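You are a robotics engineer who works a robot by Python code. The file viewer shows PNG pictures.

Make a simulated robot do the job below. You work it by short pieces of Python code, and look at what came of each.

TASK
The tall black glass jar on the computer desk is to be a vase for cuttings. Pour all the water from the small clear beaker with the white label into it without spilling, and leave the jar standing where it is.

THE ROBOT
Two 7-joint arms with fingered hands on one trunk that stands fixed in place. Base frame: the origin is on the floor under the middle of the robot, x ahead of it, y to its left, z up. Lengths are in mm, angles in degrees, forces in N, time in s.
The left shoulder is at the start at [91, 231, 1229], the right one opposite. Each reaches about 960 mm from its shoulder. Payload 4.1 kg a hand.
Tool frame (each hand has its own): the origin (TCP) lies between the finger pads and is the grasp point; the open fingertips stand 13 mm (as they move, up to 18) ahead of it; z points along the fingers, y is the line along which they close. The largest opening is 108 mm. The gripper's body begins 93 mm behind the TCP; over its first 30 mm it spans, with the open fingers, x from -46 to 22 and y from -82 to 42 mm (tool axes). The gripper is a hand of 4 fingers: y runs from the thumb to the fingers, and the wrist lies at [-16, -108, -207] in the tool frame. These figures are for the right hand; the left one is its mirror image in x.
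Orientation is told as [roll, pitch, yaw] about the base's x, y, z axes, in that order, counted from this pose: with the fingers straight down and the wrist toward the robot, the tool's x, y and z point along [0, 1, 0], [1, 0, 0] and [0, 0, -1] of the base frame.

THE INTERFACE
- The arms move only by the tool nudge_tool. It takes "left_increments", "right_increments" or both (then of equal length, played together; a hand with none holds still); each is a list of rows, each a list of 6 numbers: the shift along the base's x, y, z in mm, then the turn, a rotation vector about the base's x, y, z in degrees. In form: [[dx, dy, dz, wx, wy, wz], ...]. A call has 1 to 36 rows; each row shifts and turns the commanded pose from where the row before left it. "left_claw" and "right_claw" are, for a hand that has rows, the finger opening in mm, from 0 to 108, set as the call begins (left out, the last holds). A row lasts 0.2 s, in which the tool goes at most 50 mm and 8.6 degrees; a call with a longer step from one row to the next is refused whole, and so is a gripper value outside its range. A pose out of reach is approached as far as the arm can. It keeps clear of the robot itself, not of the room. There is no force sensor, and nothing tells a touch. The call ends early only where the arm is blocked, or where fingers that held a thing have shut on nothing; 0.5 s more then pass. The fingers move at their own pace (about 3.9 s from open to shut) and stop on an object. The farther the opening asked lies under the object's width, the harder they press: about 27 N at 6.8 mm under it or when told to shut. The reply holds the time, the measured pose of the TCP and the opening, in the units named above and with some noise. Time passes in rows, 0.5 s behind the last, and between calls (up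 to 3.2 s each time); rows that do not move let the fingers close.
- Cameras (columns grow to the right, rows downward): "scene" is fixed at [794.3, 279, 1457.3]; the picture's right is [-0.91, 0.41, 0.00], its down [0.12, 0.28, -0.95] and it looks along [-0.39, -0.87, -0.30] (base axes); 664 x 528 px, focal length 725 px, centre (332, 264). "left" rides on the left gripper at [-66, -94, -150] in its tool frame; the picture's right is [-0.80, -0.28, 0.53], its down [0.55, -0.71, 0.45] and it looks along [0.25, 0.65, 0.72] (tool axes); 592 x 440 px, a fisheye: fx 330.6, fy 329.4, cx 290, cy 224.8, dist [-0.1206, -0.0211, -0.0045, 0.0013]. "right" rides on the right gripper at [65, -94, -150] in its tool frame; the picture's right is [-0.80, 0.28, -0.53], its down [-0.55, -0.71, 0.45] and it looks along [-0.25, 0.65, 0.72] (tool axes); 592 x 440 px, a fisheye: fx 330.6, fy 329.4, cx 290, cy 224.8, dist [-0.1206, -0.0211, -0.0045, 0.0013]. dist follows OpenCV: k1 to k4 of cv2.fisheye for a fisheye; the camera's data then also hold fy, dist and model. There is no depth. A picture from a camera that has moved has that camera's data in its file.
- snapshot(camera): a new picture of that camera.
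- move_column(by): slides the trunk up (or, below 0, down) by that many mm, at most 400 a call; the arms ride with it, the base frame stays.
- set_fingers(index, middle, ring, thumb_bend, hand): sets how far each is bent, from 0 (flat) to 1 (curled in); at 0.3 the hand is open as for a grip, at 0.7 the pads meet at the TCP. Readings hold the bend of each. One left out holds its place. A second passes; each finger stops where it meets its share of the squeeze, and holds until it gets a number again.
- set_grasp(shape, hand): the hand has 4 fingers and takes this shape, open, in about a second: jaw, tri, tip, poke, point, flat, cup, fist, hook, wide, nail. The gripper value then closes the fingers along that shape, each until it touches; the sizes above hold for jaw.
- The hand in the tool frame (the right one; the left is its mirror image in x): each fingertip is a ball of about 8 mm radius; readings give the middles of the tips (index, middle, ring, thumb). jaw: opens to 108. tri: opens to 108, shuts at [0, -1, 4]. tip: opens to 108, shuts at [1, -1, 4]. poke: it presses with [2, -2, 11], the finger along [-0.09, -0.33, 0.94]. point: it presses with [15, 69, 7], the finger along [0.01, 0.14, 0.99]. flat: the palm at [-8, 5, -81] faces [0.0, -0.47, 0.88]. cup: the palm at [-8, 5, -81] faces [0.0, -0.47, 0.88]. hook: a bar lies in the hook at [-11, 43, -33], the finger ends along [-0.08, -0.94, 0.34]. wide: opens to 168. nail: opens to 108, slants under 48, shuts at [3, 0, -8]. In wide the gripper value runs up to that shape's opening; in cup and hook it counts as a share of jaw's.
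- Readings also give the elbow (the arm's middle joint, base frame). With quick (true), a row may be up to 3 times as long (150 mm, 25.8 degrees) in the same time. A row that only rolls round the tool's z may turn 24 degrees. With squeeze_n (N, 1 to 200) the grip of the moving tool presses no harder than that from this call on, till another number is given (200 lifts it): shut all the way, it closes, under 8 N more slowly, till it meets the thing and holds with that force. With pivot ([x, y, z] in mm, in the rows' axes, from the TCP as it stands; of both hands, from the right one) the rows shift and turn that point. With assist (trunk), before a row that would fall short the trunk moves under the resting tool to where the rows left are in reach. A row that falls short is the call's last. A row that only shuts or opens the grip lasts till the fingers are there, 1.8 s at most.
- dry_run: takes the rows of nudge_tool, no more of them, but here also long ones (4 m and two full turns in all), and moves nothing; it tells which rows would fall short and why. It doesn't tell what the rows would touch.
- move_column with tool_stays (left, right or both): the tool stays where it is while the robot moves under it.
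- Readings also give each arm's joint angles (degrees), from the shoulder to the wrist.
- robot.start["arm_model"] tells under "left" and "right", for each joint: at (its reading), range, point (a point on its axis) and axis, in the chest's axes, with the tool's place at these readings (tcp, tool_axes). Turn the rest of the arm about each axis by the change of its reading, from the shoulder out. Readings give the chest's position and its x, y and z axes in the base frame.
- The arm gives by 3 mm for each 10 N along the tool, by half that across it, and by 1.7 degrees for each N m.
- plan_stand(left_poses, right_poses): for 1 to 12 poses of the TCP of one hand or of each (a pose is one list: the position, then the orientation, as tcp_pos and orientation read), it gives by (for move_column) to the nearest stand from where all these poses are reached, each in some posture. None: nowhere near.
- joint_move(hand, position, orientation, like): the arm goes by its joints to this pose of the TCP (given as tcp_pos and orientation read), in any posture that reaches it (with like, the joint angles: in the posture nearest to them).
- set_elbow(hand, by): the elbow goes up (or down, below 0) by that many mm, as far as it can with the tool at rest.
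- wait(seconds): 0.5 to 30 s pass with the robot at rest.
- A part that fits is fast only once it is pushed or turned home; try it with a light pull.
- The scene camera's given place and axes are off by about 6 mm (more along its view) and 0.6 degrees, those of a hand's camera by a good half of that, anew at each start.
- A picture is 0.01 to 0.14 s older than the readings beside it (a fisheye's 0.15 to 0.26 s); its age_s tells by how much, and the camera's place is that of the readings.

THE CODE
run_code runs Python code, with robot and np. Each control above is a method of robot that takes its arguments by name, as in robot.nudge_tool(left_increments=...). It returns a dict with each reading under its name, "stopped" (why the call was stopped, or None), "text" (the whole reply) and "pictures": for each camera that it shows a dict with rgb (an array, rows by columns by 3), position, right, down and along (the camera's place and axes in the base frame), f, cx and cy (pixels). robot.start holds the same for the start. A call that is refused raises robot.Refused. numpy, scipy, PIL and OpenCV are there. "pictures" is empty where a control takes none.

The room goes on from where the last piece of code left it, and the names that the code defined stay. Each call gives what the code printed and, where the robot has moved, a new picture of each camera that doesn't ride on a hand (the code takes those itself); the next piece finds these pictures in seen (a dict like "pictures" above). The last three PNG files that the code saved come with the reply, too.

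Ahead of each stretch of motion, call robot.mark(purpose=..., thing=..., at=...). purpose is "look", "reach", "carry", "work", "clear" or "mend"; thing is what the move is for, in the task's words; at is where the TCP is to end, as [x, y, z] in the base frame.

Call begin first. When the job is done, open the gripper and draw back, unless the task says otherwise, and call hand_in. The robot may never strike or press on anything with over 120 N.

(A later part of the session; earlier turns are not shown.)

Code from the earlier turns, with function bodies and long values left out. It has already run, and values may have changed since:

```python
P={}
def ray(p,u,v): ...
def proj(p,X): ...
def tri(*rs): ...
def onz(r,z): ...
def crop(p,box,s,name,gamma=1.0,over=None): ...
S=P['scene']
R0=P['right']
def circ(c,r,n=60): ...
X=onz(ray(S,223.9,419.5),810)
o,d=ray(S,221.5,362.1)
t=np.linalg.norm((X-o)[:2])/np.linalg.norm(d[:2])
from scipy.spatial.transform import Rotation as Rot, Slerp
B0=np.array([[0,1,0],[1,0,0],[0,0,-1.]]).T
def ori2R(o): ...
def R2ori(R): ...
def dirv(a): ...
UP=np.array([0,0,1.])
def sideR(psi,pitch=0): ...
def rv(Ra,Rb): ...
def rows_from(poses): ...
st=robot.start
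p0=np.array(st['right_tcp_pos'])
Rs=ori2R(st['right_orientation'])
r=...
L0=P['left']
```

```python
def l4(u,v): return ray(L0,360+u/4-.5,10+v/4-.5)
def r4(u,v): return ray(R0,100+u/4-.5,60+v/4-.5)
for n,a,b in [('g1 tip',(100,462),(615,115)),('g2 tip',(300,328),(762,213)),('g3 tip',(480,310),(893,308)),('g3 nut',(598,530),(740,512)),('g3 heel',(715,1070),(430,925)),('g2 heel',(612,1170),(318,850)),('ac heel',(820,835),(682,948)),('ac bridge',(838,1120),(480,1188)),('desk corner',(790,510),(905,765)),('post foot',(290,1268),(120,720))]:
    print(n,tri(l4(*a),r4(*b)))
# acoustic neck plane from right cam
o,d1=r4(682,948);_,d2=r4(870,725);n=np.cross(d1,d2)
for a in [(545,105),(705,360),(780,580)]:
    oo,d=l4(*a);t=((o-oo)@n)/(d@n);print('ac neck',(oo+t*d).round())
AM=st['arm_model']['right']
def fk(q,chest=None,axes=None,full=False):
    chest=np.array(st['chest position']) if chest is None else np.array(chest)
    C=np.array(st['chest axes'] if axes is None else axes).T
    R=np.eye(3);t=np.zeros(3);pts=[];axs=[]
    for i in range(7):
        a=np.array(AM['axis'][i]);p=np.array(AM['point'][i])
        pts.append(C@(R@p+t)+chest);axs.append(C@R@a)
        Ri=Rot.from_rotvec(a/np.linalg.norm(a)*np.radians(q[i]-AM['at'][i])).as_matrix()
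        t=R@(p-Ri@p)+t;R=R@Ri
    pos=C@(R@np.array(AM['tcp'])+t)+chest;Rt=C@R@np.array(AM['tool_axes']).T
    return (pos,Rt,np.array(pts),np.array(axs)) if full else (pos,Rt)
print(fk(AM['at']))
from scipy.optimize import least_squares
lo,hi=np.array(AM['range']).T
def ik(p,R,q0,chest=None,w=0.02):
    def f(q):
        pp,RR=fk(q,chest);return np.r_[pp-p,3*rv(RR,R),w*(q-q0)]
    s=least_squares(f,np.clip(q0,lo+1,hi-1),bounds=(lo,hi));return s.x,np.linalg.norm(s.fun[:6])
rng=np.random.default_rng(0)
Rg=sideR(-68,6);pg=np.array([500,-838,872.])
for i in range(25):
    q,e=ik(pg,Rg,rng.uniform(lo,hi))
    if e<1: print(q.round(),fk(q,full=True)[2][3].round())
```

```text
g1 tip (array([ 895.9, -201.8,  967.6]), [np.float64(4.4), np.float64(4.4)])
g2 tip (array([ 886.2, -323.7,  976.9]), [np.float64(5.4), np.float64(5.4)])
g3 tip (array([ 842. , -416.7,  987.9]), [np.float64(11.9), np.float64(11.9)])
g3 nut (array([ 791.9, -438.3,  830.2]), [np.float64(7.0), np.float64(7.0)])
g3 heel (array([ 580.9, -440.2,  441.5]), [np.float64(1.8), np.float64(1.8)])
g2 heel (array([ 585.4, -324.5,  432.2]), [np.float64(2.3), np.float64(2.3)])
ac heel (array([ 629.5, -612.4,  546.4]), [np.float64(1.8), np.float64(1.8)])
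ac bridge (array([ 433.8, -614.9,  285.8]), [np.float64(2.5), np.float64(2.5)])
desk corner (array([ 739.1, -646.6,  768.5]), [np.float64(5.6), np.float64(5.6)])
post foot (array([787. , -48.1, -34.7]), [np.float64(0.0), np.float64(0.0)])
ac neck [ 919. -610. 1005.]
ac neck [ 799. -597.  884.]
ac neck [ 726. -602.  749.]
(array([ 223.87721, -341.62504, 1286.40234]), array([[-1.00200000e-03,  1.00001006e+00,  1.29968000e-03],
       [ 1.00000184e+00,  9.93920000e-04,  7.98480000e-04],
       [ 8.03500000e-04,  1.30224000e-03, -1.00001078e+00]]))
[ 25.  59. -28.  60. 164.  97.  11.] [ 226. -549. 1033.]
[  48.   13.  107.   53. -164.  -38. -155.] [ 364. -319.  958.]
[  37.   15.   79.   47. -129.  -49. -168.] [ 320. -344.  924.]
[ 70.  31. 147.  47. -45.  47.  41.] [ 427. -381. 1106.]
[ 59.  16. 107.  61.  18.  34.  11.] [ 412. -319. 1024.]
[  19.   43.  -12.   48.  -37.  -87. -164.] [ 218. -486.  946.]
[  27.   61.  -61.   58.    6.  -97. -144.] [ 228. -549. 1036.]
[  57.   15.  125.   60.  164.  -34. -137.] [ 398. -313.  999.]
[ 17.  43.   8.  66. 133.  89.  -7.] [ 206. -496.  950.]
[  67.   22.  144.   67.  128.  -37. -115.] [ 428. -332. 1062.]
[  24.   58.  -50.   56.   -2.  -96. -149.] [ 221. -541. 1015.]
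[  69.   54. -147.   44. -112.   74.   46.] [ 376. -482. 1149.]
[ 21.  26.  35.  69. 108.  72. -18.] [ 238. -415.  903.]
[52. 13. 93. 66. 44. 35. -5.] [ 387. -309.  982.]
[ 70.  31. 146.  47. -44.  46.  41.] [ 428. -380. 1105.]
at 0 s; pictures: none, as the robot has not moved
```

```python
def fam(p,R,n=60,chest=None):
    out=[]
    for i in range(n):
        q,e=ik(p,R,rng.uniform(lo,hi),chest)
        if e<1: out.append(np.r_[q,fk(q,chest,full=True)[2][3]])
    out=np.array(out)
    if len(out)==0: print('none');return out
    out=out[np.lexsort((out[:,2],out[:,5]>0))]
    last=None
    for o in out:
        if last is None or np.abs(o[:7]-last[:7]).max()>12:
            print(' ',o[:7].round().astype(int),o[7:].round().astype(int));last=o
    return out
np.set_printoptions(suppress=True,linewidth=160)
JAR=np.array([351,-788,962.])
def pourpose(hd,tilt,pitch=6,off=53,lipz=25,back=14,lipx=42):
    # hd: pour heading
    R=sideR(hd-off,pitch); d=dirv(hd); ax=np.cross(UP,d)
    Rt=Rot.from_rotvec(ax*np.radians(tilt)).as_matrix()
    lip=JAR-d*back+UP*lipz
    return lip-Rt@(UP*lipx+d*26),Rt@R
print('grasp');_=fam(pg,sideR(-66,6))
for hd in [-13,20]:
    for t in [0,115]:
        print('pour',hd,t);_=fam(*pourpose(hd,t,lipz=25 if t else 130),n=45)
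```

```text
grasp
  [  49   68 -107   67   34  -92 -125] [ 278 -557 1119]
  [  39   68  -88   64   23  -95 -132] [ 252 -562 1091]
  [  19   53  -35   55  -16  -93 -155] [ 205 -527  986]
  [  56   14  123   63  164  -30 -136] [ 395 -308  993]
  [  69   23  147   71  117  -36 -108] [ 433 -337 1077]
  [  70   55 -147   47 -114   73   48] [ 374 -485 1154]
  [  66   59 -132   48 -126   79   46] [ 355 -506 1153]
  [  60   64 -112   51 -141   85   41] [ 326 -529 1143]
  [  50   67  -88   54 -156   91   35] [ 294 -548 1124]
  [  44   67  -75   55 -164   93   30] [ 276 -555 1110]
  [ 23  60 -27  62 164  96  11] [ 217 -553 1033]
  [ 19  55 -15  64 154  95   5] [ 205 -541 1004]
  [ 18  31  28  71 116  76 -16] [ 215 -439  907]
  [ 33  14  63  73  85  49 -22] [ 300 -337  906]
  [ 40  11  76  72  72  40 -19] [ 338 -314  930]
  [ 46  11  85  71  59  35 -14] [ 363 -306  953]
  [55 13 99 67 34 30  1] [ 398 -306  997]
  [ 60  16 109  62  14  30  14] [ 414 -316 1027]
  [ 63  19 117  58  -4  33  24] [ 423 -329 1050]
  [ 67  24 130  53 -26  38  36] [ 430 -350 1079]
pour -13 0
  [  90  107 -147  123   25 -110 -117] [ 110 -606 1311]
  [  77  108 -133  124   24 -111 -118] [ 106 -607 1307]
  [  41  108  -96  124   25 -111 -119] [  98 -610 1300]
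  [   3  107  -55  124   26 -112 -121] [  90 -612 1291]
  [ -14  105  -36  123   25 -113 -123] [  81 -614 1282]
  [ -23   65    4  113  -19 -115 -172] [  -8 -585 1054]
  [-10  38  22 109 -46 -97 157] [  34 -482  907]
  [  7  16  44 108 -63 -72 138] [ 142 -364  846]
  [ 24   5  64 108 -71 -51 127] [ 247 -287  862]
  [ 42   1  83 108 -77 -32 118] [ 336 -243  918]
  [ 70   6 110 109 -55  -7  74] [ 444 -234 1067]
  [ 73   8 110 112 -35  -9  51] [ 453 -238 1090]
  [ 75   9 111 115 -20 -11  33] [ 458 -241 1107]
  [ 78  10 114 118  -5 -13  16] [ 463 -245 1126]
  [ 95  27 135 126  42 -37 -44] [ 465 -310 1262]
  [ 170  115  137  118   20 -112 -123] [  83 -608 1285]
  [106  44 147 126  49 -57 -64] [ 420 -390 1346]
  [  86  106 -124  113 -152  109   43] [ 124 -604 1316]
  [  39  107  -74  114 -153  111   40] [ 109 -608 1303]
  [ -63  147   -4  104 -121   81   70] [ 281 -493 1381]
  [ -60  130   10  106 -133   96   58] [ 198 -557 1363]
  [-23  63  26 121 159 115 -17] [ -12 -583 1050]
  [ -3  26  46 127 133  86 -53] [  67 -425  867]
  [ 10  12  59 128 129  68 -67] [ 153 -341  841]
  [ 28   2  79 128 132  47 -84] [ 263 -266  868]
  [  49   -1  103  125  150   26 -113] [ 362 -225  943]
  [  64    3  120  115 -159   11 -172] [ 423 -225 1024]
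  [  95   29  147  106 -106   38  100] [ 463 -323 1261]
pour -13 115
  [  93  100 -147  116   32 -115  127] [ 159 -599 1315]
  [-63 147  -9 115  59 -90 147] [ 278 -495 1381]
  [ -10   62    1  103  -30 -115   63] [  51 -577 1022]
  [  -3   45   16  100  -50 -101   46] [  78 -514  935]
  [ 18  15  49  98 -79 -63  27] [ 214 -352  863]
  [  45    3   86   99 -106  -28   30] [ 355 -252  936]
  [  61    3  110  106 -156   -6   70] [ 412 -229 1006]
  [  81   10  116  119   47  -10 -151] [ 467 -237 1143]
  [  89   16  128  120   64  -24 -172] [ 474 -259 1202]
  [102  34 145 120  67 -50 172] [ 450 -336 1314]
  [ 105   94 -147  102 -144  110  -68] [ 200 -582 1340]
  [  83  100 -117  105 -152  115  -77] [ 163 -600 1309]
  [ -65  147    3   94 -118   89  -55] [ 286 -493 1372]
  [ 36   3  76 121 112  39 172] [ 309 -266  898]
  [ 62   2 112 114 164   2 110] [ 417 -224 1014]
  [ 79  10 113 104 -30   8 -74] [ 465 -242 1133]
  [ 83  13 121 100 -55  16 -53] [ 470 -253 1162]
  [ 89  19 130  98 -71  25 -42] [ 473 -273 1205]
  [ 97  29 144  97 -87  41 -36] [ 463 -316 1273]
pour 20 0
  [  75  123 -142  117  -21  -78 -119] [   1 -591 1327]
  [-66 147 -40 119   2 -80 -65] [ 269 -507 1374]
  [ -66   80   19  114  -22  -74 -143] [ -91 -592 1226]
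  [ -46   57   23  115  -27  -66 -172] [-132 -546 1077]
  [-37  46  28 115 -28 -61 172] [-120 -509 1000]
  [-21  29  39 116 -25 -53 143] [ -51 -439  896]
  [-13  23  46 117 -22 -51 129] [   1 -406  863]
  [ -2  16  55 118 -17 -49 109] [  75 -370  841]
  [ 28  10  81 122  -1 -53  63] [ 263 -318  877]
  [ 37  11  89 123   3 -55  49] [ 315 -315  911]
  [ 63  21 112 124  10 -66  12] [ 423 -344 1058]
  [ 83  39 127 123   9 -76 -19] [ 432 -409 1213]
  [136  92 134 116 -11 -84 -89] [ 155 -574 1389]
  [ 98  57 136 121   4 -82 -44] [ 370 -478 1321]
pour 20 115
  [  41  116 -106  120  -10  -91  127] [  59 -599 1335]
  [ 26 116 -92 120  -9 -92 128] [  66 -597 1340]
  [ 11 116 -78 120  -7 -92 130] [  74 -595 1346]
  [-63  92  13 115 -16 -89 107] [ -18 -611 1257]
  [-44  72  13 114 -27 -82  84] [ -74 -592 1134]
  [-31  52  21 113 -35 -72  61] [ -74 -538 1006]
  [-24  42  27 113 -37 -65  49] [ -51 -500  946]
  [ -7  24  41 114 -38 -52  21] [  43 -412  861]
  [  7  14  53 115 -32 -44  -2] [ 137 -353  842]
  [ 22   8  67 118 -22 -40 -28] [ 233 -310  860]
  [ 29   7  73 119 -16 -40 -41] [ 274 -296  879]
  [ 43   6  86 121  -4 -42 -65] [ 345 -281  930]
  [ 51   8  93 123   3 -45 -79] [ 382 -279  969]
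  [  81   25  121  125   19  -63 -128] [ 459 -331 1172]
  [168 103 122 115  -8 -92 133] [  90 -593 1356]
  [152 100 135 116  -6 -92 138] [ 112 -588 1367]
  [ 107   58  141  123   15  -84 -172] [ 362 -467 1363]
  [ -48  132  -12  116 -164   89  -48] [ 189 -547 1390]
  [ -41   66   36  123  164   80 -122] [ -82 -583 1111]
  [  61   12  123  115 -143   49   59] [ 414 -288 1016]
at 0 s; pictures: none, as the robot has not moved
```

```python
q0=np.array(AM['at'])
Rg=sideR(-68,6)
for ppre in [np.array([505,-690,930.]),np.array([505,-650,980.])]:
  qg,e=ik(ppre,Rg,np.array([55,5,99,95,20,30,10.]))
  print('goal',qg.round(),e)
  path=[]
  for s in np.linspace(0,1,13):
    q=q0+(qg-q0)*s;p,R,pts,_=fk(q,full=True);path.append((p,R))
    u=(ppre-p0)/np.linalg.norm(ppre-p0)
    print(round(s,2),'tcp',p.round(),'elbow',pts[3].round(),'wrist',pts[5].round(),'dev',np.linalg.norm(np.cross(p-p0,u)).round())
  print(robot.dry_run(right_increments=rows_from(path))['text'])
for z in [900,950,1000,1050]: print('chair corner',onz(ray(S,600,397),z),onz(ray(S,663,388),z))
```

```text
goal [ 70.  -6. 108.  92.  22.  29.   2.] 0.004151107009537854
0.0 tcp [ 224. -342. 1286.] elbow [ -69. -570. 1314.] wrist [ 115. -358. 1493.] dev 3.0
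0.08 tcp [ 233. -265. 1343.] elbow [  -2. -585. 1345.] wrist [ 109. -330. 1530.] dev 55.0
0.17 tcp [ 204. -192. 1395.] elbow [  69. -589. 1365.] wrist [  94. -318. 1559.] dev 78.0
0.25 tcp [ 143. -146. 1448.] elbow [ 142. -583. 1373.] wrist [  77. -328. 1580.] dev 60.0
0.33 tcp [  65. -148. 1503.] elbow [ 213. -567. 1368.] wrist [  70. -364. 1593.] dev 8.0
0.42 tcp [  -3. -206. 1554.] elbow [ 280. -541. 1351.] wrist [  82. -420. 1594.] dev 104.0
0.5 tcp [ -37. -317. 1592.] elbow [ 341. -506. 1324.] wrist [ 120. -490. 1577.] dev 222.0
0.58 tcp [ -17. -460. 1601.] elbow [ 391. -463. 1287.] wrist [ 185. -558. 1536.] dev 332.0
0.67 tcp [  60. -605. 1565.] elbow [ 430. -412. 1243.] wrist [ 271. -611. 1464.] dev 404.0
0.75 tcp [ 180. -722. 1474.] elbow [ 455. -354. 1194.] wrist [ 365. -634. 1361.] dev 414.0
0.83 tcp [ 316. -783. 1327.] elbow [ 463. -290. 1144.] wrist [ 451. -618. 1231.] dev 347.0
0.92 tcp [ 434. -772. 1138.] elbow [ 454. -223. 1096.] wrist [ 510. -558. 1084.] dev 204.0
1.0 tcp [ 505. -690.  930.] elbow [ 429. -154. 1054.] wrist [ 528. -457.  936.] dev 0.0
right hand would fall short: row 9, 10, 11, 12 (row 9: joint 1, 6 at its end (1 is at the shoulder); short by 98.0 mm and 12.0 degrees; another posture of the arm reaches the last pose; with assist the robot looks for a place from which the rows are in reach)
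right fingertips at the last pose, as now bent (base frame): [[453.0, -719.0, 939.0], [451.0, -717.0, 920.0], [449.0, -712.0, 902.0], [564.0, -670.0, 923.0]]
goal [ 78. -11. 110. 100.  19.  27.  -1.] 0.006862182194431509
0.0 tcp [ 224. -342. 1286.] elbow [ -69. -570. 1314.] wrist [ 115. -358. 1493.] dev 3.0
0.08 tcp [ 231. -263. 1340.] elbow [   0. -585. 1345.] wrist [ 106. -327. 1527.] dev 59.0
0.17 tcp [ 200. -188. 1388.] elbow [  74. -589. 1366.] wrist [  87. -312. 1552.] dev 86.0
0.25 tcp [ 134. -141. 1435.] elbow [ 148. -581. 1376.] wrist [  67. -321. 1570.] dev 69.0
0.33 tcp [  51. -142. 1481.] elbow [ 221. -561. 1374.] wrist [  56. -354. 1579.] dev 9.0
0.42 tcp [ -23. -199. 1524.] elbow [ 290. -531. 1361.] wrist [  65. -409. 1578.] dev 90.0
0.5 tcp [ -62. -306. 1555.] elbow [ 351. -491. 1338.] wrist [ 101. -474. 1562.] dev 205.0
0.58 tcp [ -46. -444. 1563.] elbow [ 402. -442. 1306.] wrist [ 165. -538. 1525.] dev 310.0
0.67 tcp [  30. -583. 1534.] elbow [ 441. -384. 1267.] wrist [ 253. -585. 1462.] dev 379.0
0.75 tcp [ 152. -692. 1457.] elbow [ 465. -320. 1223.] wrist [ 350. -602. 1371.] dev 388.0
0.83 tcp [ 294. -745. 1331.] elbow [ 472. -251. 1177.] wrist [ 440. -579. 1255.] dev 325.0
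0.92 tcp [ 422. -731. 1166.] elbow [ 461. -180. 1133.] wrist [ 505. -516. 1122.] dev 191.0
1.0 tcp [ 505. -650.  980.] elbow [ 432. -109. 1093.] wrist [ 528. -417.  986.] dev 0.0
right hand would fall short: row 9, 10, 11, 12 (row 9: joint 1, 6 at its end (1 is at the shoulder); short by 121.0 mm and 16.0 degrees; another posture of the arm reaches the last pose; with assist the robot looks for a place from which the rows are in reach)
right fingertips at the last pose, as now bent (base frame): [[453.0, -679.0, 989.0], [451.0, -677.0, 970.0], [449.0, -672.0, 952.0], [565.0, -630.0, 973.0]]
chair corner [ -27.2 -498.5  900. ] [-144.5 -479.7  900. ]
chair corner [  46.5 -428.7  950. ] [ -60.3 -411.7  950. ]
chair corner [ 120.2 -359.  1000. ] [  23.9 -343.6 1000. ]
chair corner [ 193.9 -289.2 1050. ] [ 108.2 -275.5 1050. ]
at 0 s; pictures: scene
```

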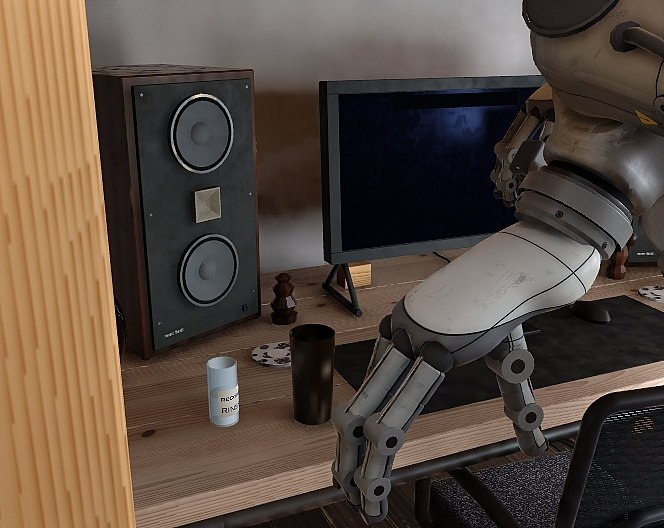

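```python
def jac(q,chest=None):
    p,R,pts,axs=fk(q,chest,full=True)
    J=np.r_[np.cross(axs,p-pts).T,axs.T*200]
    return p,R,J,pts
def sim(poses,q,chest=None,show=True,every=1):
    q=np.array(q,float);out=[]
    for k,(a,b) in enumerate(zip(poses[:-1],poses[1:])):
        w=rv(a[1],b[1]);n=int(max(np.linalg.norm(b[0]-a[0])/15,np.linalg.norm(w)/3))+1
        for i in range(1,n+1):
            pt=a[0]+(b[0]-a[0])*i/n;Rt=Rot.from_rotvec(np.radians(w)*i/n).as_matrix()@a[1]
            for it in range(3):
                p,R,J,pts=jac(q,chest);e=np.r_[pt-p,200*np.radians(rv(R,Rt))]
                m=np.ones(7)
                for _ in range(3):
                    Jm=J*m;dq=np.degrees(Jm.T@np.linalg.solve(Jm@Jm.T+25*np.eye(6),e))
                    bad=((q+dq>hi-1)|(q+dq<lo+1))&(m>0)
                    if not bad.any():break
                    m[bad]=0
                q=np.clip(q+np.clip(dq,-10,10),lo,hi)
        p,R,J,pts=jac(q,chest);err=np.linalg.norm(np.r_[b[0]-p,3*rv(R,b[1])])
        out.append(np.r_[q,pts[3],pts[5],err])
        if show and (k%every==0 or k==len(poses)-2): print(k+1,'tcp',p.round(),'q',q.round(),'el',pts[3].round(),'wr',pts[5].round(),round(err,1))
    return np.array(out)
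_=sim(path,q0)
HA=np.array([0,0.6048,0.7964])
def handR(hdg,down,roll):
    # hand axis heading, pitch down, pronation
    R=sideR(hdg+37.2,0)
    R=Rot.from_rotvec(-dirv(hdg)*np.radians(roll)).as_matrix()@R
    return Rot.from_rotvec(dirv(hdg+90)*np.radians(down)).as_matrix()@R
print(R2ori(handR(0,52.8,90)))
Rg=sideR(-66,6)
def hand_angles(R):
    s=least_squares(lambda a: rv(handR(*a),R),[-60,10,30]);return s.x
ag=hand_angles(Rg);print(ag)
a0=hand_angles(Rs)
ppre=np.array([505,-720,930.])
pa=[(p0+(ppre-p0)*s,handR(*(a0+(ag-a0)*s))) for s in np.linspace(0,1,11)]+[(pg,Rg)]
_=sim(pa,q0)
print(robot.dry_run(right_increments=rows_from(pa))['text'])
```

```text
1 tcp [ 231. -263. 1340.] q [ 103.  122.  -35.  131.  -48.   87. -135.] el [   3. -586. 1345.] wr [ 106. -327. 1527.] 0.0
2 tcp [ 200. -188. 1388.] q [ 105.  111.  -26.  128.  -42.   82. -123.] el [  75. -589. 1366.] wr [  87. -312. 1552.] 0.0
3 tcp [ 134. -141. 1435.] q [ 107.  109.  -25.  127.  -29.   70. -122.] el [  81. -588. 1369.] wr [  67. -321. 1570.] 0.0
4 tcp [  51. -142. 1481.] q [ 113.  120.  -37.  129.    0.   62. -139.] el [  19. -591. 1341.] wr [  56. -354. 1579.] 0.0
5 tcp [ -23. -199. 1524.] q [ 122.  127.  -52.  131.   27.   69. -149.] el [ -15. -592. 1303.] wr [  65. -409. 1578.] 0.0
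6 tcp [ -62. -306. 1555.] q [ 127.  133.  -65.  130.   46.   86. -150.] el [ -35. -591. 1271.] wr [ 101. -474. 1562.] 0.0
7 tcp [ -46. -444. 1563.] q [ 128.  135.  -79.  127.   60.  106. -142.] el [ -39. -591. 1255.] wr [ 165. -538. 1525.] 0.0
8 tcp [  30. -583. 1534.] q [ 160.  136. -115.  123.   70.  113. -122.] el [  33. -605. 1198.] wr [ 253. -585. 1462.] 0.0
9 tcp [ 136. -694. 1458.] q [ 167.  146. -132.  124.   89.  113.  -96.] el [  45. -591. 1126.] wr [ 314. -599. 1340.] 32.3
10 tcp [ 264. -780. 1373.] q [ 167.  146. -135.  124.  129.  113.  -70.] el [  46. -590. 1125.] wr [ 345. -576. 1292.] 83.7
11 tcp [ 349. -785. 1270.] q [ 167.  146. -135.  122.  164.  113.  -47.] el [  46. -590. 1125.] wr [ 349. -551. 1274.] 156.3
12 tcp [ 360. -758. 1273.] q [ 167.  146. -135.  126.  164.  113.  -62.] el [  46. -590. 1125.] wr [ 343. -524. 1277.] 349.9
[ 0.  0. -0.]
[-103.35168185    4.77597828    3.63602452]
1 tcp [ 255. -383. 1251.] q [ 103.  144.  -57.  137.  -65.   83. -139.] el [-118. -547. 1292.] wr [ 126. -382. 1447.] 0.0
2 tcp [ 283. -420. 1216.] q [ 116.  146.  -72.  141.  -82.   86. -122.] el [-107. -559. 1244.] wr [ 137. -394. 1397.] 0.0
3 tcp [ 323. -445. 1217.] q [ 122.  146.  -79.  143.  -95.   83. -104.] el [ -97. -566. 1223.] wr [ 151. -401. 1371.] 44.6
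4 tcp [ 354. -496. 1164.] q [  82.  146.  -71.  143. -108.   59.  -76.] el [-121. -525. 1354.] wr [ 192. -420. 1315.] 28.6
5 tcp [ 376. -541. 1113.] q [  21.  146.  -38.  143. -129.   53.  -19.] el [  19. -471. 1504.] wr [ 235. -420. 1255.] 19.9
6 tcp [ 394. -570. 1073.] q [ -18.  143.  -13.  142. -141.   74.   20.] el [ 159. -479. 1487.] wr [ 261. -408. 1177.] 0.0
7 tcp [ 422. -608. 1037.] q [ -44.  134.   12.  129. -139.   89.   27.] el [ 201. -529. 1410.] wr [ 316. -415. 1118.] 0.0
8 tcp [ 448. -646. 1006.] q [ -65.  141.   24.  113. -133.   90.   40.] el [ 264. -512. 1373.] wr [ 375. -433. 1068.] 7.1
9 tcp [ 460. -688. 1000.] q [ -65.  141.   22.  103. -127.   80.   43.] el [ 264. -512. 1372.] wr [ 409. -472. 1075.] 54.0
10 tcp [ 466. -722.  997.] q [ -65.  141.   20.   95. -120.   72.   46.] el [ 263. -513. 1371.] wr [ 430. -507. 1084.] 105.8
11 tcp [ 446. -808.  976.] q [ -65.  141.    6.   86. -117.   50.   42.] el [ 258. -518. 1369.] wr [ 402. -604. 1081.] 149.8
right hand would fall short: row 3, 4, 5, 6, 7, 8, 9, 10, 11 (row 3: joint 2, 4 at its end (1 is at the shoulder); short by 25.0 mm and 8.0 degrees; another posture of the arm reaches the last pose; with assist the robot looks for a place from which the rows are in reach)
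right fingertips at the last pose, as now bent (base frame): [[446.0, -865.0, 880.0], [444.0, -864.0, 861.0], [441.0, -858.0, 844.0], [556.0, -812.0, 864.0]]
at 0 s; pictures: scene
```

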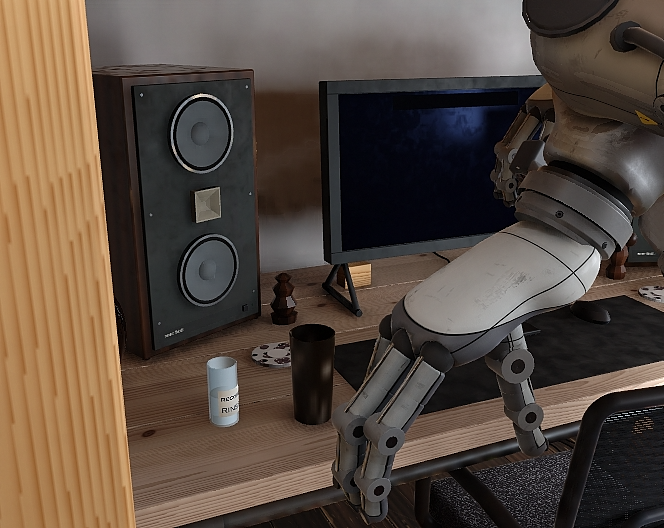

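```python
WR=np.array([-16,-108,-207.])
def bez(P,s):
    P=[np.array(p,float) for p in P]
    while len(P)>1: P=[a+(b-a)*s for a,b in zip(P[:-1],P[1:])]
    return P[0]
def reach(ppre,Rg,mid,n=12,pw=1.0):
    ag=hand_angles(Rg);w0=p0+Rs@WR;w1=ppre+Rg@WR;out=[]
    for s in np.linspace(0,1,n+1):
        R=handR(*(a0+(ag-a0)*s**pw));out.append((bez([w0,mid,w1],s)-R@WR,R))
    return out
for mid in [[400,-480,1350],[330,-520,1250]]:
    pa=reach(ppre,Rg,mid)+[(pg,Rg)]
    o=sim(pa,q0)
    print(robot.dry_run(right_increments=rows_from(pa))['text'])
```

```text
1 tcp [ 290. -378. 1271.] q [  99.  135.  -54.  132.  -67.   84. -138.] el [ -69. -567. 1323.] wr [ 165. -381. 1468.] 0.0
2 tcp [ 349. -415. 1252.] q [  94.  134.  -58.  131.  -79.   77. -124.] el [ -57. -568. 1335.] wr [ 208. -398. 1439.] 0.0
3 tcp [ 401. -454. 1232.] q [  89.  131.  -62.  130.  -92.   72. -106.] el [ -35. -574. 1346.] wr [ 249. -414. 1405.] 0.0
4 tcp [ 446. -496. 1209.] q [  86.  126.  -65.  128. -106.   71.  -88.] el [  -6. -581. 1351.] wr [ 288. -428. 1368.] 0.0
5 tcp [ 482. -538. 1184.] q [  82.  121.  -69.  126. -119.   73.  -69.] el [  28. -589. 1351.] wr [ 325. -441. 1327.] 0.0
6 tcp [ 510. -580. 1156.] q [  79.  116.  -73.  124. -131.   77.  -50.] el [  65. -595. 1346.] wr [ 360. -452. 1282.] 0.0
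7 tcp [ 528. -618. 1126.] q [  76.  110.  -77.  120. -140.   83.  -33.] el [ 105. -599. 1335.] wr [ 392. -461. 1234.] 0.0
8 tcp [ 537. -653. 1093.] q [  72.  103.  -80.  116. -147.   90.  -17.] el [ 145. -601. 1317.] wr [ 422. -470. 1182.] 0.0
9 tcp [ 538. -682. 1057.] q [  68.   96.  -82.  110. -152.   97.   -2.] el [ 185. -599. 1292.] wr [ 450. -476. 1126.] 0.0
10 tcp [ 532. -703. 1018.] q [  63.   89.  -83.  102. -155.  103.   12.] el [ 223. -592. 1257.] wr [ 475. -481. 1066.] 0.0
11 tcp [ 521. -716.  976.] q [  58.   81.  -83.   92. -156.  109.   24.] el [ 256. -581. 1214.] wr [ 498. -485. 1003.] 0.0
12 tcp [ 505. -720.  930.] q [  55.   72.  -86.   80. -155.  113.   36.] el [ 289. -560. 1168.] wr [ 519. -486.  935.] 0.0
13 tcp [ 500. -838.  872.] q [  48.   67.  -85.   54. -158.   91.   33.] el [ 289. -550. 1120.] wr [ 514. -604.  877.] 0.0
every row is in reach
right fingertips at the last pose, as now bent (base frame): [[446.0, -865.0, 880.0], [444.0, -864.0, 861.0], [441.0, -858.0, 844.0], [556.0, -812.0, 864.0]]
1 tcp [ 280. -384. 1255.] q [ 101.  139.  -58.  134.  -67.   82. -140.] el [ -91. -560. 1309.] wr [ 154. -387. 1453.] 0.0
2 tcp [ 329. -426. 1224.] q [  97.  140.  -65.  135.  -80.   73. -127.] el [ -94. -556. 1316.] wr [ 189. -409. 1411.] 0.0
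3 tcp [ 375. -469. 1194.] q [  93.  138.  -72.  134.  -95.   66. -109.] el [ -79. -560. 1328.] wr [ 223. -429. 1368.] 0.0
4 tcp [ 415. -514. 1164.] q [  90.  133.  -77.  133. -110.   64.  -88.] el [ -50. -571. 1336.] wr [ 257. -446. 1323.] 0.0
5 tcp [ 448. -558. 1135.] q [  88.  127.  -83.  131. -125.   66.  -66.] el [ -12. -584. 1339.] wr [ 291. -460. 1278.] 0.0
6 tcp [ 475. -600. 1106.] q [  86.  121.  -89.  128. -138.   71.  -45.] el [  32. -594. 1338.] wr [ 325. -472. 1232.] 0.0
7 tcp [ 494. -638. 1077.] q [  83.  113.  -94.  124. -147.   78.  -26.] el [  82. -600. 1333.] wr [ 358. -481. 1185.] 0.0
8 tcp [ 506. -671. 1049.] q [  80.  105.  -97.  118. -152.   86.   -9.] el [ 135. -601. 1321.] wr [ 391. -487. 1137.] 0.0
9 tcp [ 512. -697. 1020.] q [  75.   97.  -99.  110. -153.   93.    6.] el [ 185. -597. 1299.] wr [ 423. -491. 1088.] 0.0
10 tcp [ 513. -714.  991.] q [  71.   89.  -99.  101. -153.   99.   20.] el [ 231. -588. 1268.] wr [ 456. -492. 1038.] 0.0
11 tcp [ 510. -722.  961.] q [  66.   80.  -97.   91. -151.  105.   31.] el [ 271. -573. 1229.] wr [ 488. -491.  987.] 0.0
12 tcp [ 505. -720.  930.] q [  61.   72.  -95.   79. -149.  111.   40.] el [ 304. -552. 1183.] wr [ 519. -486.  935.] 0.0
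13 tcp [ 500. -838.  872.] q [  52.   67.  -94.   53. -152.   89.   36.] el [ 302. -544. 1130.] wr [ 514. -604.  877.] 0.0
every row is in reach
right fingertips at the last pose, as now bent (base frame): [[446.0, -865.0, 880.0], [444.0, -864.0, 861.0], [442.0, -858.0, 844.0], [556.0, -812.0, 864.0]]
at 0 s; pictures: scene
```

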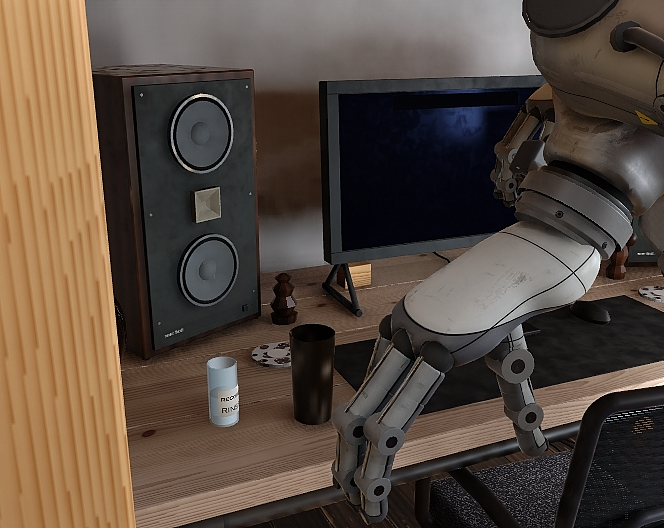

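```python
qg=o[-1,:7]
def seq(hd,off,psi=-66,pitch=6,tmax=115):
    ps=[(pg,sideR(psi,pitch)),(pg+[0,0,150],sideR(psi,pitch))]
    e,Re=pourpose(hd,0,pitch,off,lipz=135,back=30)
    ps.append((e,Re))
    ps.append(pourpose(hd,30,pitch,off,lipz=95,back=25))
    for t in [60,80,100,tmax]: ps.append(pourpose(hd,t,pitch,off))
    return ps
for hd in [-90,-60,-40,-20,0,20,40]:
    for off in [-30,0,25,53,80]:
        if not -85<hd-off<0: continue
        o2=sim(seq(hd,off),qg,show=False)
        mar=np.minimum(o2[:,:7]-lo,hi-o2[:,:7]).min(0)
        print(hd,off,'err',o2[:,-1].max().round(),'margins',mar.round(),'q end',o2[-1,:7].round(),'el min z',o2[:,9].min().round(),'el end',o2[-1,7:10].round())
```

```text
-90 -30 err 0.0 margins [ 77.  27.  16.  25.  10.   1. 110.] q end [  84.  105. -131.   47.  -33.  100.  -62.] el min z 1240.0 el end [ 126. -605. 1311.]
-60 -30 err 47.0 margins [65. 11. 44. 13.  2.  2. 85.] q end [ 39. 100. -66.  39. -64. 113. -87.] el min z 1240.0 el end [ 139. -612. 1271.]
-60 0 err 0.0 margins [85. 31. 25. 22.  8.  2. 86.] q end [  85.   92. -122.   43.  -78.  113.  -86.] el min z 1240.0 el end [ 214. -588. 1303.]
-40 -30 err 140.0 margins [61. 17.  5. 24.  1. 13. 62.] q end [  93.   98. -142.   40.  -52.  102. -110.] el min z 1240.0 el end [ 175. -596. 1315.]
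-40 0 err 107.0 margins [ 5.  2. 52. 15.  1. 17. 72.] q end [ -61.  137.   -6.   55.  -52.   87. -100.] el min z 1240.0 el end [ 231. -534. 1373.]
-40 25 err 0.0 margins [83. 35. 32. 25. 11.  1. 88.] q end [  87.   94. -115.   69. -112.  114.  -84.] el min z 1240.0 el end [ 206. -588. 1313.]
-20 0 err 61.0 margins [89.  5. 37. 19.  2. 11. 68.] q end [  62.  105.  -80.   70. -108.  104. -104.] el min z 1240.0 el end [ 134. -605. 1309.]
-20 25 err 0.0 margins [12. 11. 52. 19.  1. 17. 89.] q end [-54. 136.   4.  79. -97.  84. -83.] el min z 1240.0 el end [ 221. -531. 1390.]
-20 53 err 0.0 margins [ 67.  42.   1.  32.  12.   1. 105.] q end [ 103.   90. -146.   96. -136.  111.  -67.] el min z 1240.0 el end [ 226. -573. 1338.]
0 25 err 55.0 margins [71. 12. 23. 19.  1. 17. 76.] q end [  92.  112. -113.  101. -138.   96.  -96.] el min z 1240.0 el end [  88. -603. 1325.]
0 53 err 3.0 margins [85. 32. 52. 22.  1.  7. 90.] q end [  19.  108.  -51.  114. -163.  108.  -82.] el min z 1240.0 el end [ 102. -608. 1305.]
0 80 err 46.0 margins [ 78.  45.   3.  40.   0.   1. 116.] q end [  88.   89. -144.  103. -164.  114.  -56.] el min z 1240.0 el end [ 227. -583. 1300.]
20 25 err 87.0 margins [80.  7. 26. 29.  2. 17. 71.] q end [  74.  121.  -98.  110. -146.   78. -101.] el min z 1240.0 el end [  33. -593. 1342.]
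20 53 err 45.0 margins [104.  22.  52.  23.   2.  17.  90.] q end [  43.  118.  -76.  118. -162.   85.  -82.] el min z 1240.0 el end [  59. -590. 1357.]
20 80 err 104.0 margins [ 40.  26.  46.  22.   1.   6. 113.] q end [ -26.  121.  -17.  122. -163.  109.  -59.] el min z 1240.0 el end [ 124. -576. 1375.]
40 53 err 100.0 margins [84. 16. 33. 32.  2. 17. 88.] q end [  86.  131. -114.  112. -162.   54.  -84.] el min z 1240.0 el end [ -36. -580. 1326.]
40 80 err 222.0 margins [ 3.  1. 52. 23.  1. 17. 85.] q end [ -63.  146.  -13.  111. -163.   89.  -22.] el min z 1240.0 el end [ 272. -502. 1378.]
at 0 s; pictures: none, as the robot has not moved
```

```python
AX=np.array(AM['axis']);AX/=np.linalg.norm(AX,axis=1)[:,None];PT=np.array(AM['point']);AT=np.array(AM['at'])
KS=[np.array([[0,-a[2],a[1]],[a[2],0,-a[0]],[-a[1],a[0],0]]) for a in AX];K2=[k@k for k in KS];I3=np.eye(3)
CH0=np.array(st['chest position']);C0=np.array(st['chest axes']).T;TCP0=np.array(AM['tcp']);TA=np.array(AM['tool_axes']).T
def fk(q,chest=None,axes=None,full=False):
    t=CH0.copy() if chest is None else np.array(chest,float);R=C0 if axes is None else np.array(axes).T
    d=np.radians(q-AT);s=np.sin(d);c=1-np.cos(d);pts=np.empty((7,3));axs=np.empty((7,3))
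    for i in range(7):
        pts[i]=R@PT[i]+t;axs[i]=R@AX[i];R=R@(I3+s[i]*KS[i]+c[i]*K2[i]);t=pts[i]-R@PT[i]
    return (R@TCP0+t,R@TA,pts,axs) if full else (R@TCP0+t,R@TA)
def seq2(hd,off,psi=-66,pitch=6,tmax=112):
    ps=[(pg,sideR(psi,pitch)),(pg+[0,0,80],sideR(psi+5,pitch))]
    ps.append(pourpose(hd,45,pitch,off,lipz=70,back=20))
    for t in [60,80,100,tmax]: ps.append(pourpose(hd,t,pitch,off))
    return ps
for hd in [-160,-140,-125,-110,-95,-80,-60,-45,-30,-15]:
    for psi2 in [-80,-68,-56,-44]:
        off=hd-psi2
        if off<-100 or off>90: continue
        o2=sim(seq2(hd,off),qg,show=False)
        mar=np.minimum(o2[:,:7]-lo,hi-o2[:,:7]).min(0)
        print(hd,off,'err',o2[:,-1].max().round(),'margins',mar.round(),'q end',o2[-1,:7].round(),'el end',o2[-1,7:10].round())
```

```text
-160 -80 err 0.0 margins [108.  22.  51.  35.  10.  22.  60.] q end [  59.  125.  -91.  109. -132.   29.  112.] el end [  15. -581. 1364.]
-160 -92 err 0.0 margins [109.  27.  51.  27.   6.  23.  36.] q end [  58.  120.  -90.  117. -158.   46.  136.] el end [  39. -590. 1353.]
-140 -60 err 0.0 margins [ 90.  17.  29.  46.  10.  23. 122.] q end [  80.  130. -118.   94.  -39.   33.   -3.] el end [ -35. -578. 1333.]
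-140 -72 err 0.0 margins [ 84.  13.  23.  37.  10.  23. 111.] q end [  86.  134. -124.  100.  -54.   18.    7.] el end [ -57. -574. 1319.]
-140 -84 err 0.0 margins [106.  17.  45.  30.  10.  23.  79.] q end [  64.  130. -102.  107. -130.    7.   93.] el end [ -20. -571. 1366.]
-140 -96 err 0.0 margins [70. 11. 21. 24.  1. 23. 62.] q end [ 100.  136. -126.  115. -163.   25.  110.] el end [ -65. -577. 1286.]
-125 -45 err 0.0 margins [ 99.  24.  34.  46.  10.  23. 135.] q end [  71.  123. -113.   78.  -26.   62.  -26.] el end [  16. -591. 1340.]
-125 -57 err 0.0 margins [ 85.  17.  25.  37.  10.  23. 131.] q end [  85.  130. -122.   87.  -31.   47.  -24.] el end [ -31. -582. 1324.]
-125 -69 err 0.0 margins [ 74.  11.  17.  29.  10.  23. 124.] q end [  96.  136. -130.   94.  -38.   34.  -23.] el end [ -72. -573. 1293.]
-125 -81 err 0.0 margins [66. 15. 51. 24. 10. 23. 87.] q end [  -0.  131.  -66.   98. -114.  -31.   85.] el end [  83. -546. 1433.]
-110 -30 err 0.0 margins [102.  32.  44.  46.  10.  20. 133.] q end [  61.  111. -103.   58.  -31.   90.  -39.] el end [  90. -605. 1318.]
-110 -42 err 0.0 margins [ 98.  26.  33.  38.  10.  23. 132.] q end [  72.  119. -114.   69.  -27.   75.  -40.] el end [  41. -598. 1332.]
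-110 -54 err 0.0 margins [ 86.  20.  23.  30.  10.  23. 130.] q end [  84.  126. -124.   78.  -27.   62.  -42.] el end [  -8. -590. 1324.]
-110 -66 err 0.0 margins [ 76.  14.  16.  25.  10.  23. 128.] q end [  94.  133. -131.   86.  -27.   49.  -44.] el end [ -54. -580. 1300.]
-95 -15 err 0.0 margins [101.  38.  51.  36.  10.   1. 118.] q end [ 60.  99. -95.  38. -52. 114. -54.] el end [ 163. -606. 1279.]
-95 -27 err 0.0 margins [101.  31.  43.  38.  10.  15. 119.] q end [  64.  107. -104.   50.  -39.  100.  -53.] el end [ 116. -607. 1306.]
-95 -39 err 0.0 margins [ 97.  24.  33.  31.  10.  23. 118.] q end [  71.  114. -114.   60.  -31.   87.  -54.] el end [  71. -603. 1323.]
-95 -51 err 0.0 margins [ 91.  19.  24.  27.  10.  23. 114.] q end [  79.  120. -123.   69.  -24.   75.  -58.] el end [  28. -597. 1326.]
-80 0 err 0.0 margins [81. 41.  2. 33. 10.  1. 97.] q end [  89.   87. -145.   35.  -52.  114.  -75.] el end [ 237. -579. 1301.]
-80 -12 err 0.0 margins [ 97.  34.  39.  37.  10.   1. 104.] q end [  73.   97. -108.   39.  -61.  114.  -68.] el end [ 180. -601. 1290.]
-80 -24 err 0.0 margins [ 99.  26.  44.  32.  10.   9. 105.] q end [  66.  103. -103.   46.  -50.  106.  -67.] el end [ 137. -607. 1299.]
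-80 -36 err 0.0 margins [ 99.  20.  36.  28.  10.  19. 104.] q end [  68.  109. -111.   53.  -38.   96.  -68.] el end [ 100. -606. 1313.]
-60 20 err 0.0 margins [78. 42. 14. 43. 10.  1. 93.] q end [  92.   86. -133.   50.  -88.  114.  -79.] el end [ 249. -571. 1311.]
-60 8 err 0.0 margins [82. 35. 24. 35. 10.  1. 92.] q end [  88.   92. -123.   49.  -85.  113.  -80.] el end [ 217. -585. 1309.]
-60 -4 err 0.0 margins [93. 27. 42. 30. 10.  2. 91.] q end [  77.   97. -105.   47.  -82.  113.  -81.] el end [ 185. -597. 1299.]
-60 -16 err 0.0 margins [101.  20.  51.  28.  10.   5.  89.] q end [ 68. 100. -96.  46. -72. 110. -83.] el end [ 158. -604. 1296.]
-45 35 err 0.0 margins [74. 46. 16. 41. 10.  1. 97.] q end [  94.   88. -131.   69. -109.  114.  -75.] el end [ 240. -573. 1320.]
-45 23 err 0.0 margins [82. 36. 30. 33. 10.  1. 92.] q end [  88.   94. -117.   66. -107.  114.  -80.] el end [ 208. -587. 1313.]
-45 11 err 0.0 margins [93. 28. 47. 28. 10.  1. 88.] q end [  77.   98. -100.   62. -104.  114.  -84.] el end [ 182. -597. 1304.]
-45 -1 err 0.0 margins [100.  20.  51.  26.  10.   3.  84.] q end [ 70. 100. -91.  58. -96. 112. -88.] el end [ 164. -602. 1300.]
-30 50 err 0.0 margins [ 68.  52.   1.  41.  10.   2. 106.] q end [ 102.   86. -146.   87. -123.  110.  -66.] el end [ 248. -564. 1337.]
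-30 38 err 0.0 margins [80. 38. 28. 31. 10.  1. 95.] q end [  90.   96. -119.   86. -127.  114.  -77.] el end [ 192. -591. 1317.]
-30 26 err 0.0 margins [97. 30. 49. 26. 10.  2. 88.] q end [  73.  100.  -95.   82. -123.  113.  -84.] el end [ 162. -601. 1305.]
-30 14 err 0.0 margins [100.  22.  51.  24.  10.   5.  83.] q end [  70.  102.  -90.   76. -115.  110.  -89.] el end [ 150. -603. 1308.]
-15 65 err 15.0 margins [ 73.  56.   1.  43.  10.   1. 113.] q end [  97.   89. -146.  101. -147.  114.  -59.] el end [ 231. -576. 1323.]
-15 53 err 0.0 margins [ 74.  41.  14.  30.  10.   1. 103.] q end [  96.   97. -133.  102. -147.  113.  -69.] el end [ 183. -591. 1323.]
-15 41 err 0.0 margins [98. 32. 44. 24. 10.  4. 91.] q end [  72.  104.  -99.  101. -143.  111.  -81.] el end [ 139. -604. 1310.]
-15 29 err 0.0 margins [101.  23.  47.  21.  10.   8.  85.] q end [  69.  106.  -91.   95. -133.  107.  -87.] el end [ 125. -604. 1315.]
at 0 s; pictures: none, as the robot has not moved
```

```python
CAMP=Rs.T@(R0['position']-p0);CAMR=Rs.T@np.c_[R0['right'],R0['down'],R0['along']]
print(CAMP,CAMR.T)
def camat(p,R):
    c={k:v for k,v in R0.items() if k!='rgb'};c['position']=p+R@CAMP;M=R@CAMR;c['right'],c['down'],c['along']=M.T;return c
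Rg=sideR(-68,6);ppre=np.array([506,-742,925.])
pa=reach(ppre,Rg,[340,-530,1270],n=26)
rows=np.array(rows_from(pa));print(np.linalg.norm(rows[:,:3],axis=1).max(),np.linalg.norm(rows[:,3:],axis=1).max())
o=sim(pa+[(pg,Rg)],q0,every=3)
for i,(p,R) in enumerate(pa):
    if i%2==0: print(i,p.round(),proj(camat(p,R),[[500,-838,914],[500,-838,805],[351,-788,962],[351,-788,805]]).round().tolist())
print(robot.dry_run(right_increments=rows_from(pa+[(pg,Rg)]+seq2(-113,-43,psi=-68)[1:]))['text'])
```

```text
[  65.65793109  -91.35816984 -147.72640552] [[-0.7972708   0.28337245 -0.5330877 ]
 [-0.55008304 -0.70461719  0.44817108]
 [-0.24865271  0.65055408  0.71753278]]
34.113369313058406 7.215580948578214
1 tcp [ 252. -364. 1274.] q [ 103.  137.  -53.  133.  -61.   88. -145.] el [ -80. -565. 1311.] wr [ 136. -374. 1477.] 0.0
4 tcp [ 325. -423. 1234.] q [  97.  140.  -64.  134.  -78.   74. -130.] el [ -92. -557. 1317.] wr [ 186. -409. 1422.] 0.0
7 tcp [ 389. -487. 1195.] q [  92.  136.  -72.  132.  -98.   66. -105.] el [ -70. -564. 1332.] wr [ 236. -439. 1365.] 0.0
10 tcp [ 441. -551. 1155.] q [  88.  130.  -80.  130. -119.   65.  -76.] el [ -26. -579. 1340.] wr [ 284. -463. 1305.] 0.0
13 tcp [ 480. -613. 1115.] q [  85.  121.  -88.  125. -137.   71.  -47.] el [  33. -594. 1340.] wr [ 332. -483. 1241.] 0.0
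16 tcp [ 504. -667. 1074.] q [  81.  110.  -94.  119. -148.   80.  -21.] el [ 101. -601. 1330.] wr [ 379. -497. 1174.] 0.0
19 tcp [ 515. -710. 1032.] q [  75.   99.  -97.  109. -153.   90.    1.] el [ 172. -599. 1305.] wr [ 425. -506. 1105.] 0.0
22 tcp [ 515. -736.  988.] q [  69.   87.  -97.   96. -152.   98.   20.] el [ 237. -587. 1261.] wr [ 470. -511. 1032.] 0.0
25 tcp [ 509. -744.  941.] q [  62.   75.  -95.   80. -150.  106.   35.] el [ 290. -562. 1200.] wr [ 514. -510.  956.] 0.0
27 tcp [ 500. -838.  872.] q [  52.   65.  -93.   50. -152.   90.   35.] el [ 306. -540. 1125.] wr [ 523. -605.  877.] 0.0
0 [ 227. -345. 1287.] [[397.0, 336.0], [368.0, 345.0], [389.0, 381.0], [343.0, 388.0]]
2 [ 277. -383. 1261.] [[392.0, 311.0], [362.0, 326.0], [395.0, 362.0], [348.0, 378.0]]
4 [ 325. -423. 1234.] [[381.0, 293.0], [353.0, 314.0], [399.0, 348.0], [352.0, 372.0]]
6 [ 369. -465. 1208.] [[368.0, 280.0], [343.0, 307.0], [403.0, 337.0], [357.0, 369.0]]
8 [ 408. -508. 1181.] [[355.0, 275.0], [334.0, 308.0], [408.0, 328.0], [366.0, 369.0]]
10 [ 441. -551. 1155.] [[343.0, 274.0], [328.0, 312.0], [417.0, 320.0], [378.0, 369.0]]
12 [ 469. -593. 1128.] [[334.0, 278.0], [325.0, 321.0], [429.0, 309.0], [394.0, 367.0]]
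14 [ 489. -632. 1101.] [[329.0, 283.0], [327.0, 330.0], [441.0, 292.0], [414.0, 361.0]]
16 [ 504. -667. 1074.] [[326.0, 288.0], [333.0, 338.0], [452.0, 269.0], [434.0, 349.0]]
18 [ 513. -697. 1046.] [[323.0, 290.0], [341.0, 344.0], [457.0, 237.0], [451.0, 329.0]]
20 [ 516. -720. 1017.] [[317.0, 290.0], [349.0, 346.0], [450.0, 198.0], [463.0, 303.0]]
22 [ 515. -736.  988.] [[304.0, 286.0], [353.0, 344.0], [426.0, 158.0], [465.0, 273.0]]
24 [ 511. -744.  957.] [[282.0, 283.0], [349.0, 341.0], [382.0, 123.0], [454.0, 242.0]]
26 [ 506. -742.  925.] [[250.0, 283.0], [337.0, 339.0], [322.0, 104.0], [428.0, 215.0]]
every row is in reach
right fingertips at the last pose, as now bent (base frame): [[333.0, -722.0, 981.0], [338.0, -705.0, 989.0], [340.0, -690.0, 1000.0], [406.0, -772.0, 1067.0]]
at 0 s; pictures: scene
```

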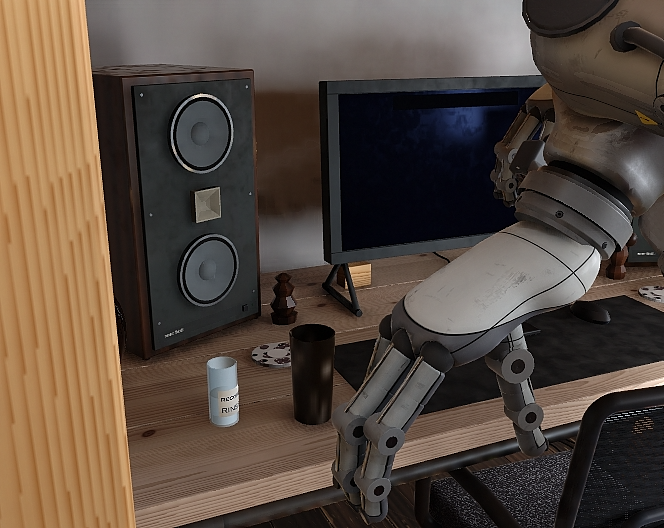

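```python
def ease(n):
    t=np.linspace(0,1,n+1);return 0.5*t+0.5*(3*t**2-2*t**3)
ag=hand_angles(Rg);w0=p0+Rs@WR;ppre=np.array([508,-740,938.]);w1=ppre+Rg@WR
pa=[]
for s in ease(30):
    R=handR(*(a0+(ag-a0)*s));pa.append((bez([w0,[340,-530,1270],w1],s)-R@WR,R))
rows=rows_from(pa);A=np.array(rows);print(np.linalg.norm(A[:,:3],axis=1).max(),np.linalg.norm(A[:,3:],axis=1).max())
d=robot.dry_run(right_increments=rows);print(d['text'])
def pose(r): return np.array(r['right_tcp_pos']),ori2R(r['right_orientation'])
def brief(r): print({k:r[k] for k in r if k.startswith('right') or k in('stopped','t','chest position')})
def look(tag):
    r=robot.snapshot(camera='right');P[tag]=r['pictures']['right'];P[tag]['pose']=pose(r)
    P[tag+'s']=robot.snapshot(camera='scene')['pictures']['scene'];return r
if 'every row' in d['text']:
    robot.mark(purpose='reach',thing='small clear beaker with the white label',at=ppre.tolist())
    r=robot.nudge_tool(right_increments=rows,right_claw=94);brief(r)
    cmd=pa[-1];print(cmd[0],R2ori(cmd[1]))
    r=look('A');crop(P['A'],(0,0,592,440),2,'a.png',0.7)
```

```text
31.60585326468161 7.226954008934388
every row is in reach
right fingertips at the last pose, as now bent (base frame): [[453.0, -765.0, 946.0], [451.0, -764.0, 927.0], [449.0, -758.0, 910.0], [564.0, -716.0, 930.0]]
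{'stopped': None, 't': 7.2, 'right_tcp_pos': [507.3, -737.7, 936.7], 'right_orientation': [83.7, 0.0, -157.8], 'right_width': 94.3, 'right_shape': 'jaw', 'right_bend': [0.35, 0.35, 0.35, 0.35], 'right_fingertips': [[8.2, 54.0, 5.0], [-9.7, 54.9, 3.4], [-27.9, 55.0, 0.1], [-6.2, -53.6, 2.9]], 'right_joint angles': [68.9, 71.0, -108.0, 76.0, -141.1, 106.2, 43.4], 'right_elbow': [320.0, -544.5, 1207.6], "right joints allow a turn about the tool's z of": [130.0, -80.0], 'chest position': [5.6, -3.0, 1202.5]}
[ 508. -740.  938.] [  84.    0. -158.]
Traceback (most recent call last):
  File "code14", line 18, in <module>
    r=look('A');crop(P['A'],(0,0,592,440),2,'a.png',0.7)
  File "code14", line 12, in look
    r=robot.snapshot(camera='right');P[tag]=r['pictures']['right'];P[tag]['pose']=pose(r)
                                                                                  ~~~~^^^
  File "code14", line 9, in pose
    def pose(r): return np.array(r['right_tcp_pos']),ori2R(r['right_orientation'])
                                 ~^^^^^^^^^^^^^^^^^
KeyError: 'right_tcp_pos'
at 7 s; pictures: scene
```

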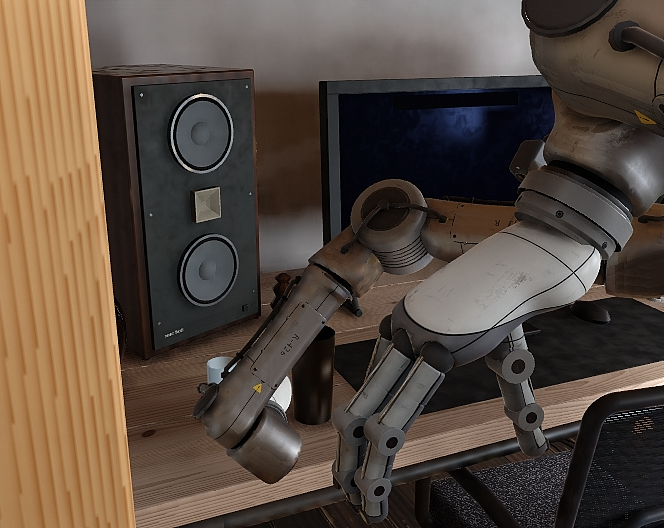

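```python
def look(tag,n=3):
    ps=[robot.snapshot(camera='right')['pictures']['right'] for i in range(n)]
    p=dict(ps[-1]);p['rgb']=np.mean([q['rgb'] for q in ps],0).astype(np.uint8)
    for k in ['position','right','down','along']: p[k]=np.mean([q[k] for q in ps],0)
    P[tag]=p
    P[tag+'s']=robot.snapshot(camera='scene')['pictures']['scene']
    return p
rA=r
pA=look('A');print({k:v for k,v in pA.items() if k!='rgb'})
ov=[proj(pA,circ(c,rr)) for c,rr in [([500,-838,914],26),([500,-838,805],26),([351,-788,962],39.5),([351,-788,805],33)]]
crop(pA,(0,0,592,440),2,'a.png',0.7,ov)
crop(pA,(220,230,380,390),6,'b.png',0.8)
crop(pA,(280,40,440,200),6,'c.png',0.5)
```

```text
{'position': array([ 541.4, -571.1, 1018. ]), 'right': array([-0.4953,  0.4635, -0.7348]), 'down': array([ 0.7987, -0.0897, -0.5949]), 'along': array([-0.3416, -0.8815, -0.3258]), 'f': 330.6, 'cx': 290.0, 'cy': 224.8, 'fy': 329.4, 'dist': array([-0.1206, -0.0211, -0.0045,  0.0013]), 'model': 'fisheye', 'age_s': 0.186}
at 7 s; pictures: a.png, b.png, c.png
```

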